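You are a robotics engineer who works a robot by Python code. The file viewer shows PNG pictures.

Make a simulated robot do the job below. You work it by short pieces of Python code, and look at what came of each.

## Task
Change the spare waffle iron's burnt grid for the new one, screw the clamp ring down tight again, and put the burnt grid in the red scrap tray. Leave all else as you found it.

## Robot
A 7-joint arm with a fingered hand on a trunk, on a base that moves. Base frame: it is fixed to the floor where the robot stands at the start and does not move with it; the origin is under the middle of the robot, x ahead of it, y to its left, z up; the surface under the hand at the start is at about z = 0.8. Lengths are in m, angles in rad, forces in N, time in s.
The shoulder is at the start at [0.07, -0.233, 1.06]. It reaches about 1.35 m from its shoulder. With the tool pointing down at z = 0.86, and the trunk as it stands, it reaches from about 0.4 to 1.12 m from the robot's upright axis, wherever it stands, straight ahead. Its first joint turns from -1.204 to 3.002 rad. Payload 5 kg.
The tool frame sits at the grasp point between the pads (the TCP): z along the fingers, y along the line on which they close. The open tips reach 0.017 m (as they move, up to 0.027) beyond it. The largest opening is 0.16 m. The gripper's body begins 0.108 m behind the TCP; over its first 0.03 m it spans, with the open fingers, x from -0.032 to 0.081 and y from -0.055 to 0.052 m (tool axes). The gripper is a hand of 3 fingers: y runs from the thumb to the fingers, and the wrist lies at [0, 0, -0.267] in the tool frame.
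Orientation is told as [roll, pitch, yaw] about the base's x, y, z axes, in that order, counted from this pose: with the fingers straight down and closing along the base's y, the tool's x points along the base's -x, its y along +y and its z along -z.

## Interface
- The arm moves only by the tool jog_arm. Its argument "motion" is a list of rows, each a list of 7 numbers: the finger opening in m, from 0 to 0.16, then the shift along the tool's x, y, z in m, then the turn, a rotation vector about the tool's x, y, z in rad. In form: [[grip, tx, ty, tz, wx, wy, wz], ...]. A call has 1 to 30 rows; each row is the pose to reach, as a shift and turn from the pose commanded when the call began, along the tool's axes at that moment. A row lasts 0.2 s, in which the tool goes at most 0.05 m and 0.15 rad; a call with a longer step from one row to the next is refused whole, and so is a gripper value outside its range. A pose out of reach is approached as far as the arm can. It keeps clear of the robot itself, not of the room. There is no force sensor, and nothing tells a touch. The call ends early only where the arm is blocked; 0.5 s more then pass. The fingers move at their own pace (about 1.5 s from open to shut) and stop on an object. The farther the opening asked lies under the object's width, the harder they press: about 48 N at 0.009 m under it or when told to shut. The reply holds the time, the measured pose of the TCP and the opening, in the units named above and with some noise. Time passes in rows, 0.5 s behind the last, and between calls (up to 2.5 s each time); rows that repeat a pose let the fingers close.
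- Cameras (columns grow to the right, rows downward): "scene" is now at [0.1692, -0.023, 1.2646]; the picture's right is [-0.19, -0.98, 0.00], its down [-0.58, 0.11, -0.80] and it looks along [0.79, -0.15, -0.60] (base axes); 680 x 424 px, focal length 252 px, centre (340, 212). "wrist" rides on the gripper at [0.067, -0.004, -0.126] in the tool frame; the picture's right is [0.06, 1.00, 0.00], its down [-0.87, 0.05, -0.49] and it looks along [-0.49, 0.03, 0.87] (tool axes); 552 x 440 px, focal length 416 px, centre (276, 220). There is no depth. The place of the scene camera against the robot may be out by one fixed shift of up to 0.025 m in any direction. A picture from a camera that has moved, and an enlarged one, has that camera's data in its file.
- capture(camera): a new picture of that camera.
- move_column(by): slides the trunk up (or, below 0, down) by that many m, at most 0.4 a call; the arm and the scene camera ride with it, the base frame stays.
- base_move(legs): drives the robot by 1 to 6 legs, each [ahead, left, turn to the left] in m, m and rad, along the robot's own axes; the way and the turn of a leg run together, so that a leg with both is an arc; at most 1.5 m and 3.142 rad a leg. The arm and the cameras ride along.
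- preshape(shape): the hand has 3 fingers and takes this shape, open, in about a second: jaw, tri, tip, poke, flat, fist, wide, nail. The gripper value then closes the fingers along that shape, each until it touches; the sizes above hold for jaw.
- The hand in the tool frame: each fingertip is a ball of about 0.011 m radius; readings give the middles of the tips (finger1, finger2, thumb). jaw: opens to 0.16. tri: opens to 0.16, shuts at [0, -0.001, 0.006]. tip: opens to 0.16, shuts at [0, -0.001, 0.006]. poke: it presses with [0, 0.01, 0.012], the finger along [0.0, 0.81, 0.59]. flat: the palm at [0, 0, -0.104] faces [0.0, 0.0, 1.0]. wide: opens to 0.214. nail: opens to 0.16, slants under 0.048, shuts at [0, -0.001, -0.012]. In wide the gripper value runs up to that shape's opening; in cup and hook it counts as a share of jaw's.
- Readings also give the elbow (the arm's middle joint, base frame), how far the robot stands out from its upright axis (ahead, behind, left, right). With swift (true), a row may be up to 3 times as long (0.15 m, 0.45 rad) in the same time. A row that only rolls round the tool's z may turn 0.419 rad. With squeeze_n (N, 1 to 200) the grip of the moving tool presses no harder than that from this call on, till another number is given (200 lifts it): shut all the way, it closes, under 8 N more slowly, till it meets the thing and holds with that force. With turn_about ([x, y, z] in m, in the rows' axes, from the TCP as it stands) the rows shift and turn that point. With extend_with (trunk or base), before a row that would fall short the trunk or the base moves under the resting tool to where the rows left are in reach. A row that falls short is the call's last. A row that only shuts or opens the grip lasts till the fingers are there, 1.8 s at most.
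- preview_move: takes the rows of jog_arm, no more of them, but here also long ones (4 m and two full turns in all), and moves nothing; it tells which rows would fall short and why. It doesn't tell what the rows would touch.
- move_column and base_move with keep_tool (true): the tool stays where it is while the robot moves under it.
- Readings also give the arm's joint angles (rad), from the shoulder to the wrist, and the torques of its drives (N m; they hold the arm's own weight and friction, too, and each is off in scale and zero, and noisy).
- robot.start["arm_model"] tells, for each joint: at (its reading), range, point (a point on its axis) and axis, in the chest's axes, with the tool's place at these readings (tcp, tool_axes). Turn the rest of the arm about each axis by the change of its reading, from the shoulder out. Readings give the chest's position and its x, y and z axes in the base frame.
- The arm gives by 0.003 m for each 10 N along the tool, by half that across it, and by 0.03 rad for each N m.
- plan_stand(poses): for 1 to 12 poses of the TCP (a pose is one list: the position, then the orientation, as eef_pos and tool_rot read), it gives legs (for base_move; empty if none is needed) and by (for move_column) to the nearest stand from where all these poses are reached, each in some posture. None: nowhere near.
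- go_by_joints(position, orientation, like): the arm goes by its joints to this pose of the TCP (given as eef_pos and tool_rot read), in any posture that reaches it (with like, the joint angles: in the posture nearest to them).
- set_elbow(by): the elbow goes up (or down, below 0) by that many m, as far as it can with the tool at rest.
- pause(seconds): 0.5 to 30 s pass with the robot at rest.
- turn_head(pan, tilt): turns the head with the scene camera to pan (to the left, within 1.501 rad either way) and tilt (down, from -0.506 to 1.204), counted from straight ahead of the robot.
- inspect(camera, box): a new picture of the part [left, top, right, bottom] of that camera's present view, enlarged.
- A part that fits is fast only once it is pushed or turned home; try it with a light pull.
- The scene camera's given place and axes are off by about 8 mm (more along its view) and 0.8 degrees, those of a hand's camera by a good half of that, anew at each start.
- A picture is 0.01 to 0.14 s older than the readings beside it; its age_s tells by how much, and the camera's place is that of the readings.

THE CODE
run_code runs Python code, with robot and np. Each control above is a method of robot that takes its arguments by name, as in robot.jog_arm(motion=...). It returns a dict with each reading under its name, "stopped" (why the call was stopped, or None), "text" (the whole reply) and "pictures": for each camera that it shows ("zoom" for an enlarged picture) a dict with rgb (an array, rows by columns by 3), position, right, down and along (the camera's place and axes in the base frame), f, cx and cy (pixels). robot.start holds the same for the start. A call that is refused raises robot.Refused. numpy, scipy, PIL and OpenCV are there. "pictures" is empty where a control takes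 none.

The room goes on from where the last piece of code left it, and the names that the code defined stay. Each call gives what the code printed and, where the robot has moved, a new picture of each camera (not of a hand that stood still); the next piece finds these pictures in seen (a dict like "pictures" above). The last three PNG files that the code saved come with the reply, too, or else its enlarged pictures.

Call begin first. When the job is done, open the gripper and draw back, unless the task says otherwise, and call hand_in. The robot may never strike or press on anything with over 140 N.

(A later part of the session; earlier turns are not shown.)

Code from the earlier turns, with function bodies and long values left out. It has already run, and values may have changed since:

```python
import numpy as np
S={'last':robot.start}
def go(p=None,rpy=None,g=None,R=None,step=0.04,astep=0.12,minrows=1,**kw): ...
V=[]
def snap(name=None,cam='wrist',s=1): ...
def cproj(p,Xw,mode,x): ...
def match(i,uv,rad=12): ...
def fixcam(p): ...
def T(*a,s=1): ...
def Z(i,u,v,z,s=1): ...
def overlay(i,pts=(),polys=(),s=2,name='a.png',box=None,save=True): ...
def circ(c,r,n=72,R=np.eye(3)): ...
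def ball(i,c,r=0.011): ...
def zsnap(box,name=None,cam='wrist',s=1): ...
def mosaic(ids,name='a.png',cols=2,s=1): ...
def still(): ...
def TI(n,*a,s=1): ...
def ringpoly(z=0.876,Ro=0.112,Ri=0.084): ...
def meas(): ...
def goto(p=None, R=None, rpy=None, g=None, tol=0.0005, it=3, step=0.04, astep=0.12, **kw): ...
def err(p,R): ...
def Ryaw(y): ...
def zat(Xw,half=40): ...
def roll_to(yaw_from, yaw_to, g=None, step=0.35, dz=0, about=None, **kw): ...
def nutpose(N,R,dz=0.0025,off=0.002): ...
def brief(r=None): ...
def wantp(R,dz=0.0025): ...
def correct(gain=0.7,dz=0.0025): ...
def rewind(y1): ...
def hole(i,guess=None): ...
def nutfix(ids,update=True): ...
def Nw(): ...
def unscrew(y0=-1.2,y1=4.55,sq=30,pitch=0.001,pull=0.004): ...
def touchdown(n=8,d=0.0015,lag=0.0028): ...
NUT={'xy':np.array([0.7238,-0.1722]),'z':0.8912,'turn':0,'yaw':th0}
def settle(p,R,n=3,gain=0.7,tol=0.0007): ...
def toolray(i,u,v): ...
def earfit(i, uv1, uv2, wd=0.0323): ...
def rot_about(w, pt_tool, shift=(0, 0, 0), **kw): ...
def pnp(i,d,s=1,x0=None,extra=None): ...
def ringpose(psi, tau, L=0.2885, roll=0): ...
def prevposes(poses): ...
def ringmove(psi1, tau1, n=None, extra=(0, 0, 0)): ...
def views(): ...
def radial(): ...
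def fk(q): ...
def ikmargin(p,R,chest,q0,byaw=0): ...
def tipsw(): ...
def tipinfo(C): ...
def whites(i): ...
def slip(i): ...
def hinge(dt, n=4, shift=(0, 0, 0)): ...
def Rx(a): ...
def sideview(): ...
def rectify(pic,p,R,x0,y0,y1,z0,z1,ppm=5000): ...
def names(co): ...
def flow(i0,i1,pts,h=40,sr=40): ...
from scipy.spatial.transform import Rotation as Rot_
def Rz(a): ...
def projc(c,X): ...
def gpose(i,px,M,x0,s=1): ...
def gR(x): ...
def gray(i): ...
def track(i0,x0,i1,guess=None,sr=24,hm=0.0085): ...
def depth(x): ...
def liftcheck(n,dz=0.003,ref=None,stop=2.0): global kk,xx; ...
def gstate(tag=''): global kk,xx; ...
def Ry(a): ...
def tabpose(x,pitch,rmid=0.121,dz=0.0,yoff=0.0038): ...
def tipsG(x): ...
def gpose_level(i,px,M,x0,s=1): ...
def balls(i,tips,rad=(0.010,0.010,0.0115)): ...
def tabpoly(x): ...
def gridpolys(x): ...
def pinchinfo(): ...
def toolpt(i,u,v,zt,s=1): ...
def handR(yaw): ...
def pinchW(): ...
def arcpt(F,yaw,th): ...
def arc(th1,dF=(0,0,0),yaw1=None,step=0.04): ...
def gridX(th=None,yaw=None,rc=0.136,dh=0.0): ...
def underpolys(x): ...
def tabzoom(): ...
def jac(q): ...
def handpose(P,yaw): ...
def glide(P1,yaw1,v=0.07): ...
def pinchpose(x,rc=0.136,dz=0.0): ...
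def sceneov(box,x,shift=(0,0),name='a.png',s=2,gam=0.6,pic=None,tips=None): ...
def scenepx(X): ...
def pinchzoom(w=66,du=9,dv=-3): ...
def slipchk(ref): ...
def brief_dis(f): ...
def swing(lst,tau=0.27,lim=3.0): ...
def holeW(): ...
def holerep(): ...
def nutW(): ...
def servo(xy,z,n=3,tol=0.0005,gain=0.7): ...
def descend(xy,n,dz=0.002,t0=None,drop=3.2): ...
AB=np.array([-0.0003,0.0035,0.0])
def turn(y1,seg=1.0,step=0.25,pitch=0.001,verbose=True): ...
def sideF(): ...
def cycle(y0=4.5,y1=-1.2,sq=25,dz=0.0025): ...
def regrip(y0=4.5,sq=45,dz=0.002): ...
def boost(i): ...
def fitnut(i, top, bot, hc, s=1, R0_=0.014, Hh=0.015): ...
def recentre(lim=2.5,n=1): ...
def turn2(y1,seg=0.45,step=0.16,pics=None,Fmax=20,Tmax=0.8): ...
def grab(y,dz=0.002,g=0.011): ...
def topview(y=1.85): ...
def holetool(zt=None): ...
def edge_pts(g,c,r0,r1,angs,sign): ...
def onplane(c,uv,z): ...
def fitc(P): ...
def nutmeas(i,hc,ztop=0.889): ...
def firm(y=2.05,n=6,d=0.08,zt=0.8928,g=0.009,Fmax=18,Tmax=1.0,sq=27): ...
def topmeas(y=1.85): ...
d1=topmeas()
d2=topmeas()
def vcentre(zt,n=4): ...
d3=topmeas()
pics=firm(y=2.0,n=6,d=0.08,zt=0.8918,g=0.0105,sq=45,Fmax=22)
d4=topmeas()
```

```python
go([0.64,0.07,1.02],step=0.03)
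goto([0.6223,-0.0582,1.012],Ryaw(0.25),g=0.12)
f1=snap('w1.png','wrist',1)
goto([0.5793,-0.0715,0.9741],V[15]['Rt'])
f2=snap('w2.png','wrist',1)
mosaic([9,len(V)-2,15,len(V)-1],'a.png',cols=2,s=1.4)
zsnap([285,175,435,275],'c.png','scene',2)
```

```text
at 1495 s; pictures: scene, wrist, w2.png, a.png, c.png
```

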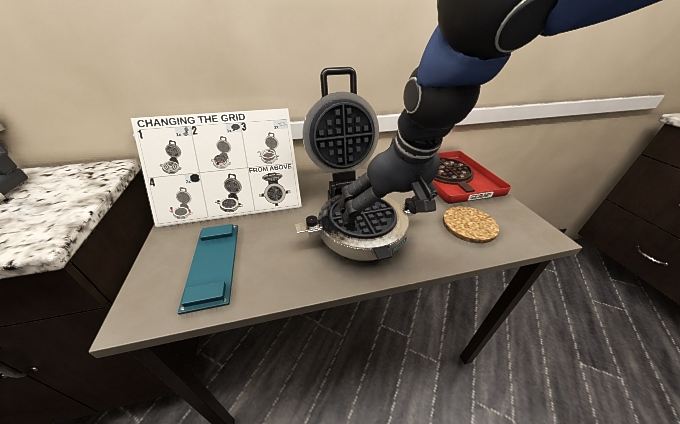

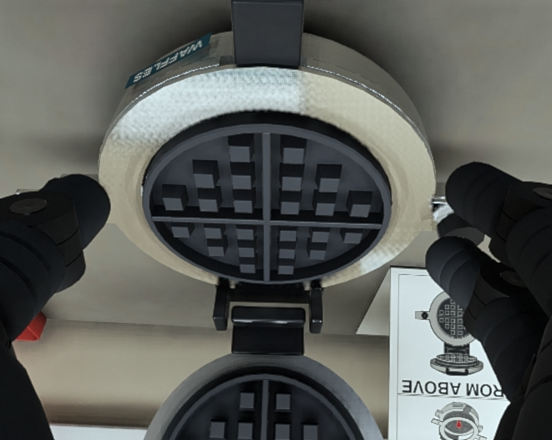

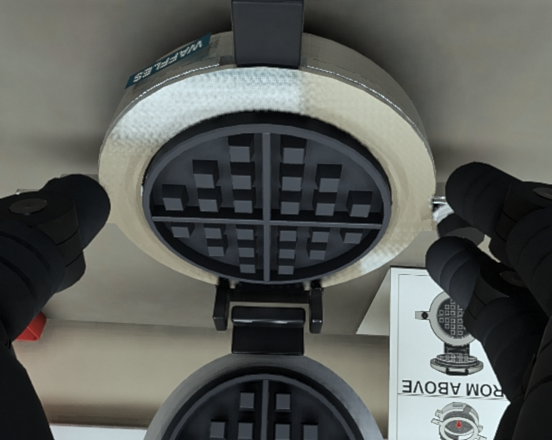

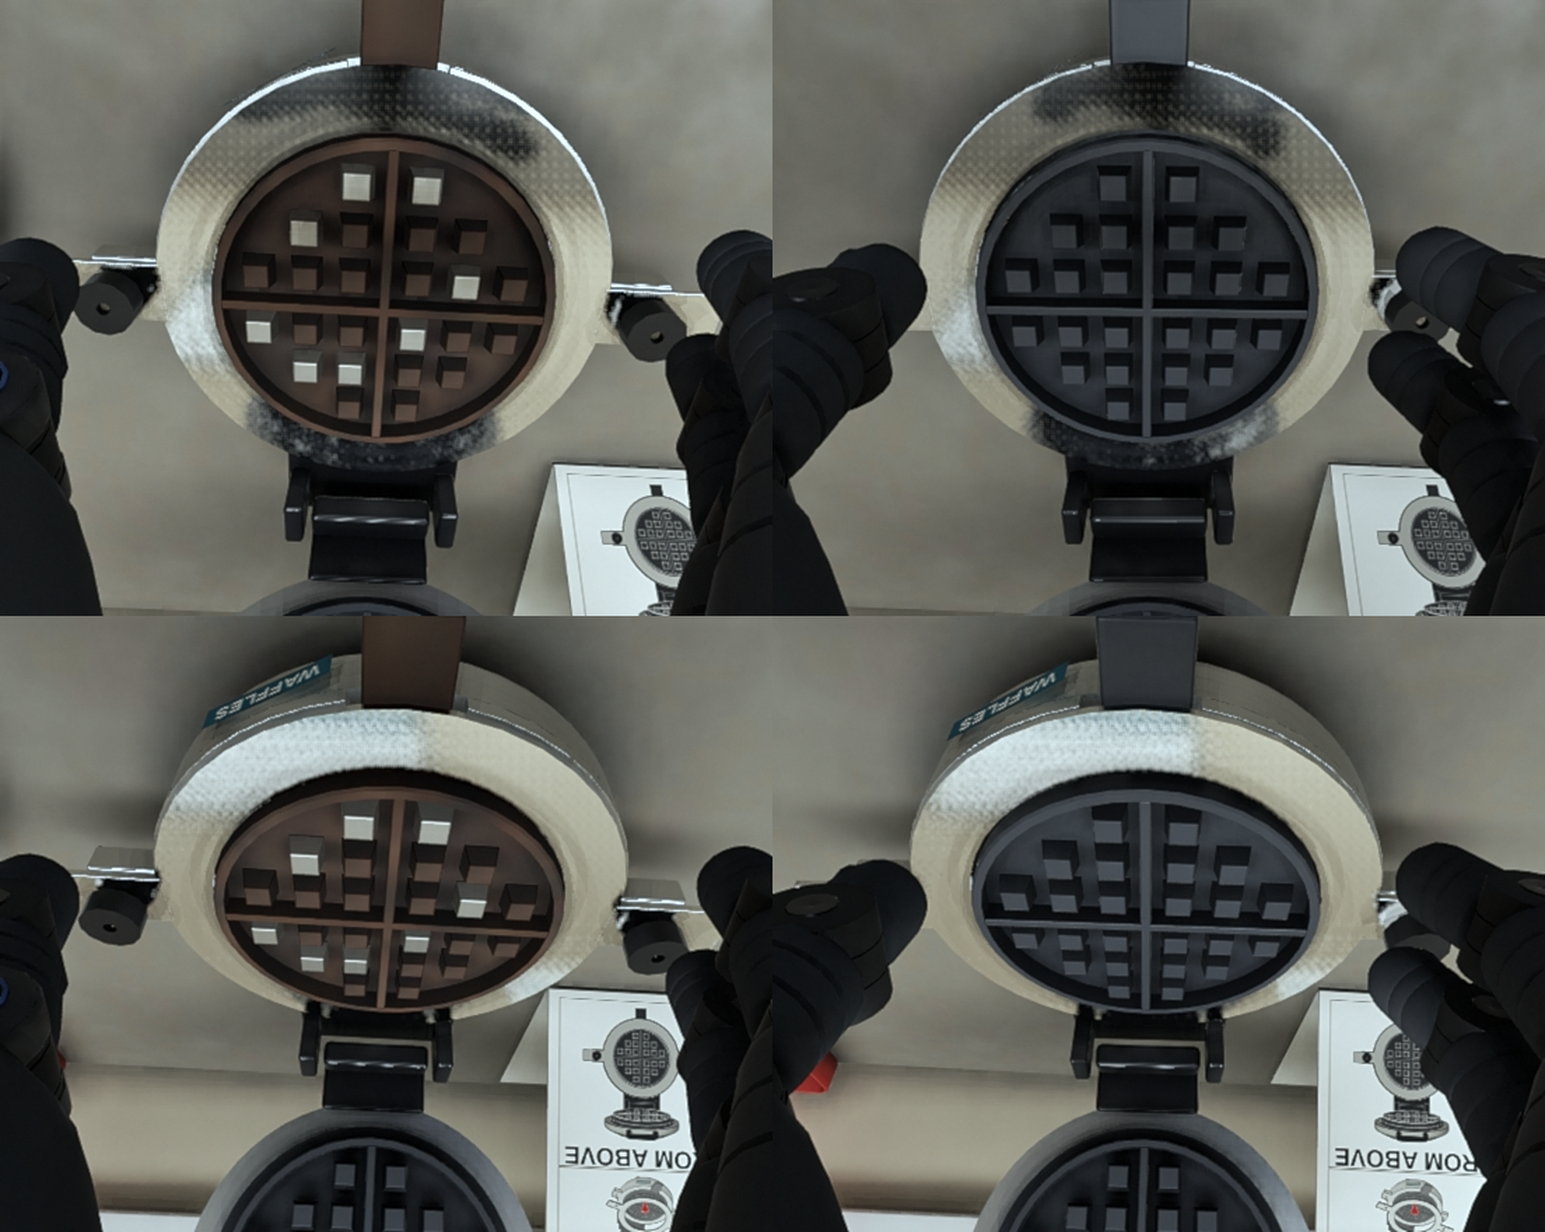

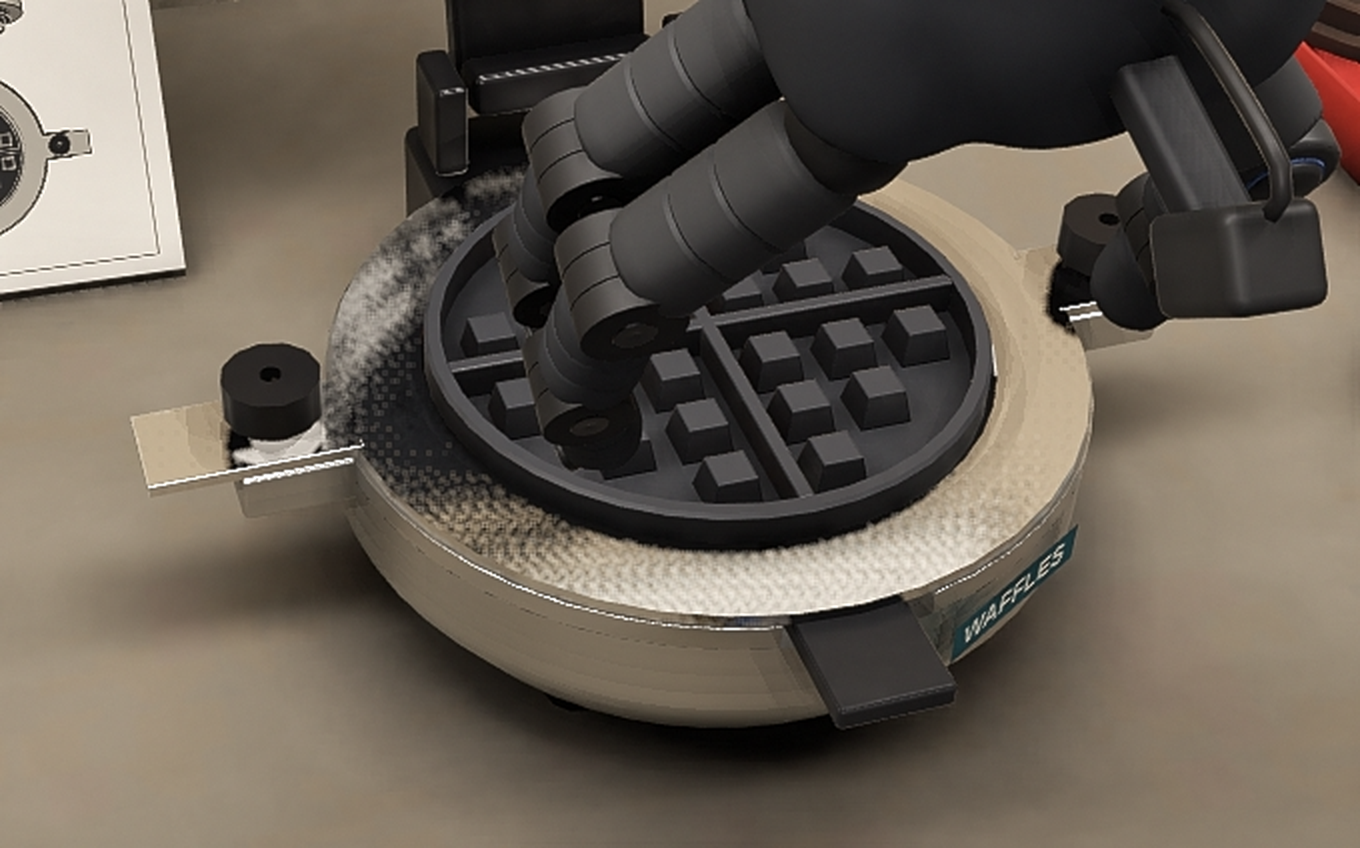

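```python
goto([0.54,-0.10,1.08],Ryaw(0.1),g=0.16)
goto([0.52,-0.42,1.18],Ryaw(0.0)); brief()
s1=snap('s.png','scene',1)
st0=robot.start['pictures']['scene']['rgb']
mosaic([st0,V[-1]['rgb']],'a.png',cols=1,s=1.6)
zsnap([120,100,310,230],'b.png','scene',2)
zsnap([285,135,525,275],'c.png','scene',2)
```

```text
t 1500.4 pos [0.5236, -0.3634, 1.1627] rot [0.004, 0.0, 0.02] op 0.1589 q7 0.932 tq [13.1, -25.97, 12.06, -21.24, -0.45, -0.66, -0.16]
at 1500 s; pictures: scene, wrist, a.png, b.png, c.png
```

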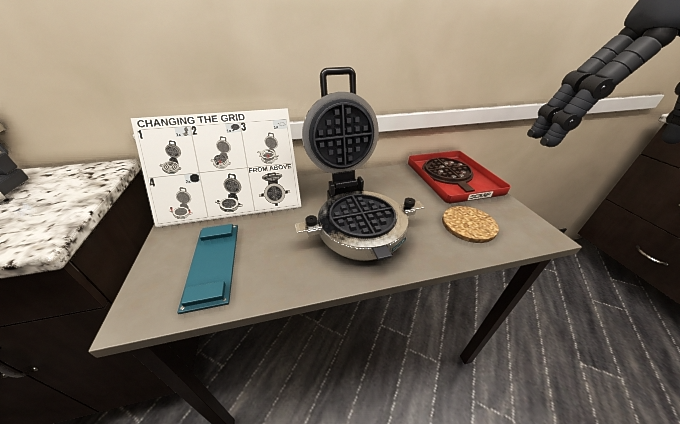

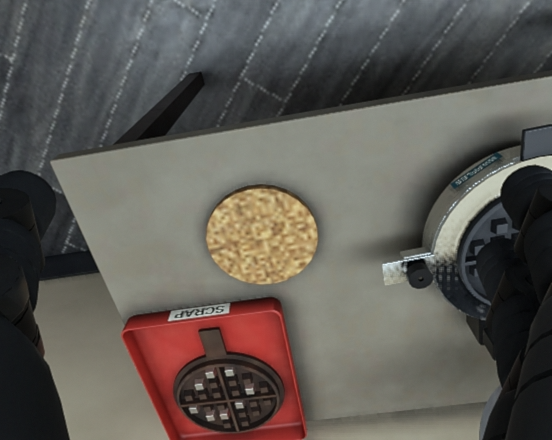

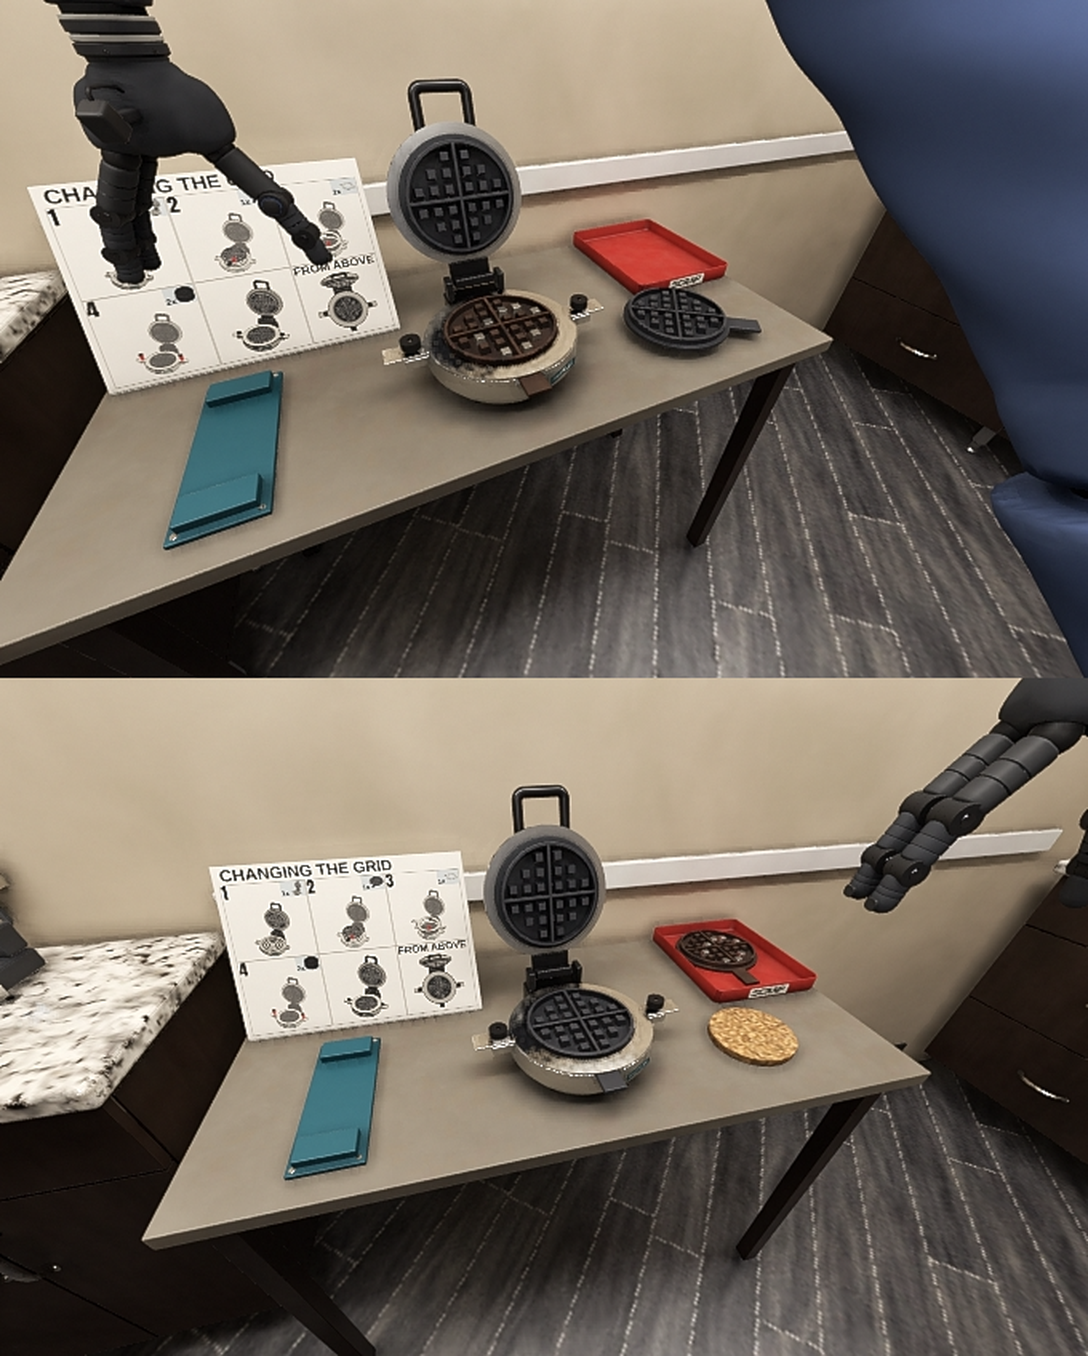

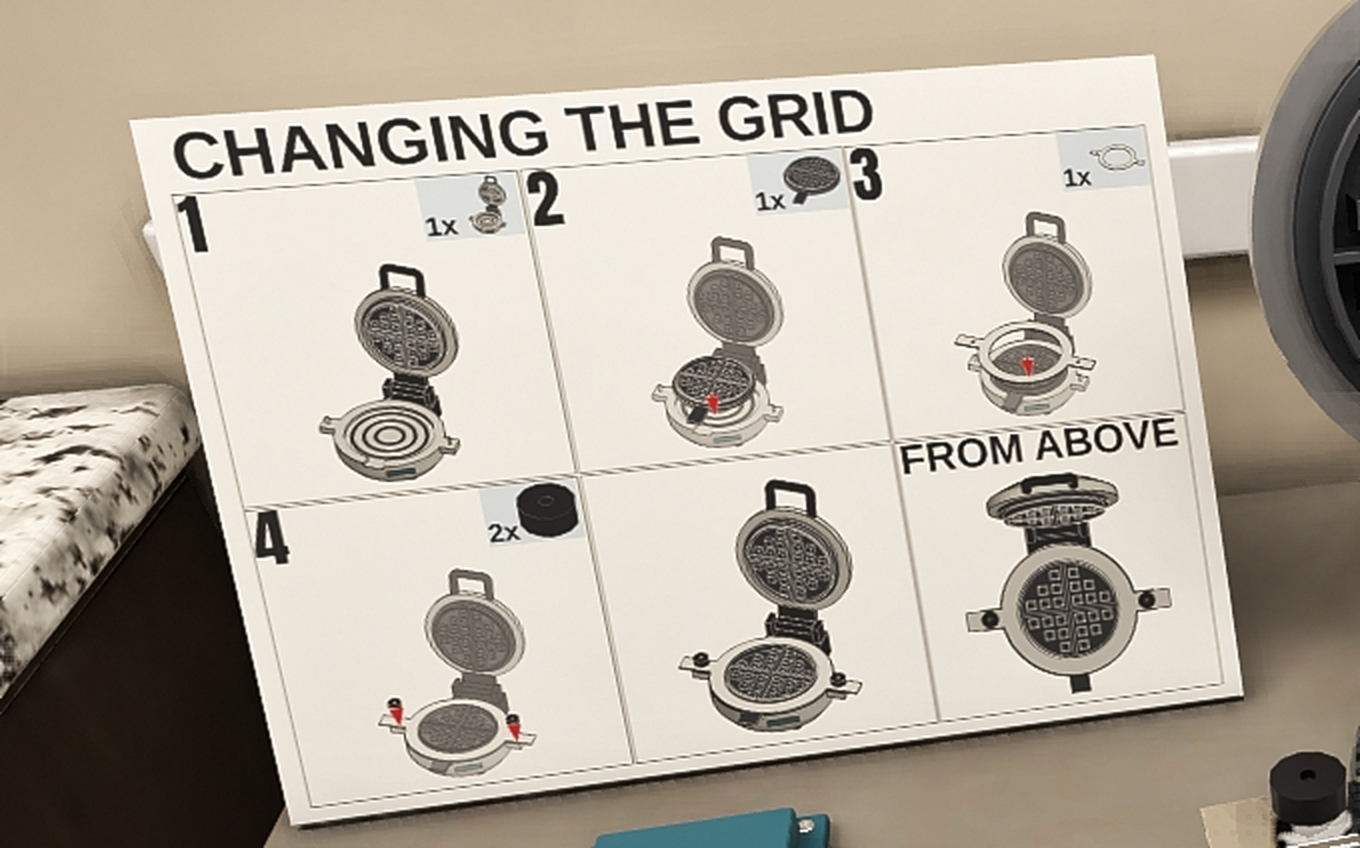

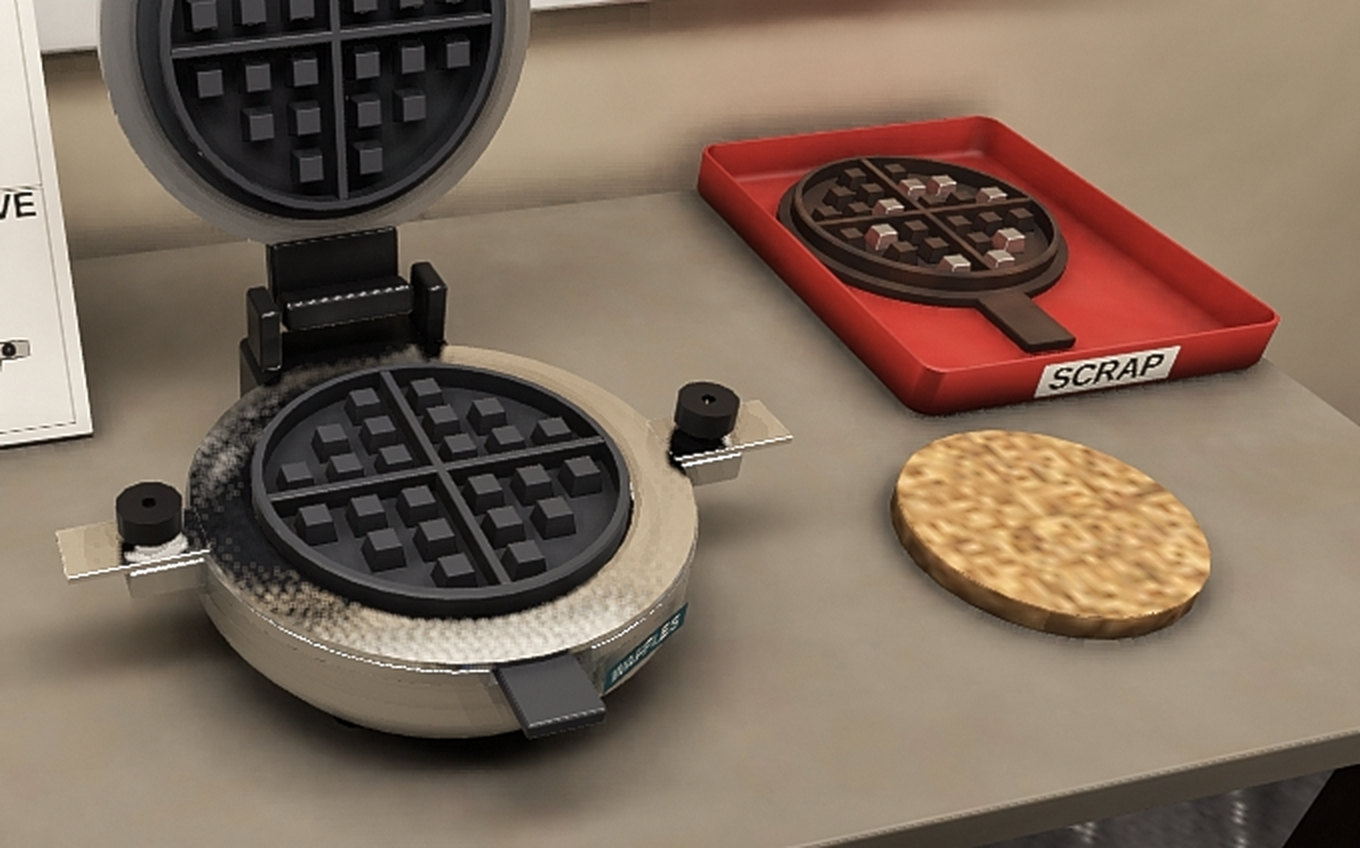

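Request:
hand_in()

```text
Handed in.
```

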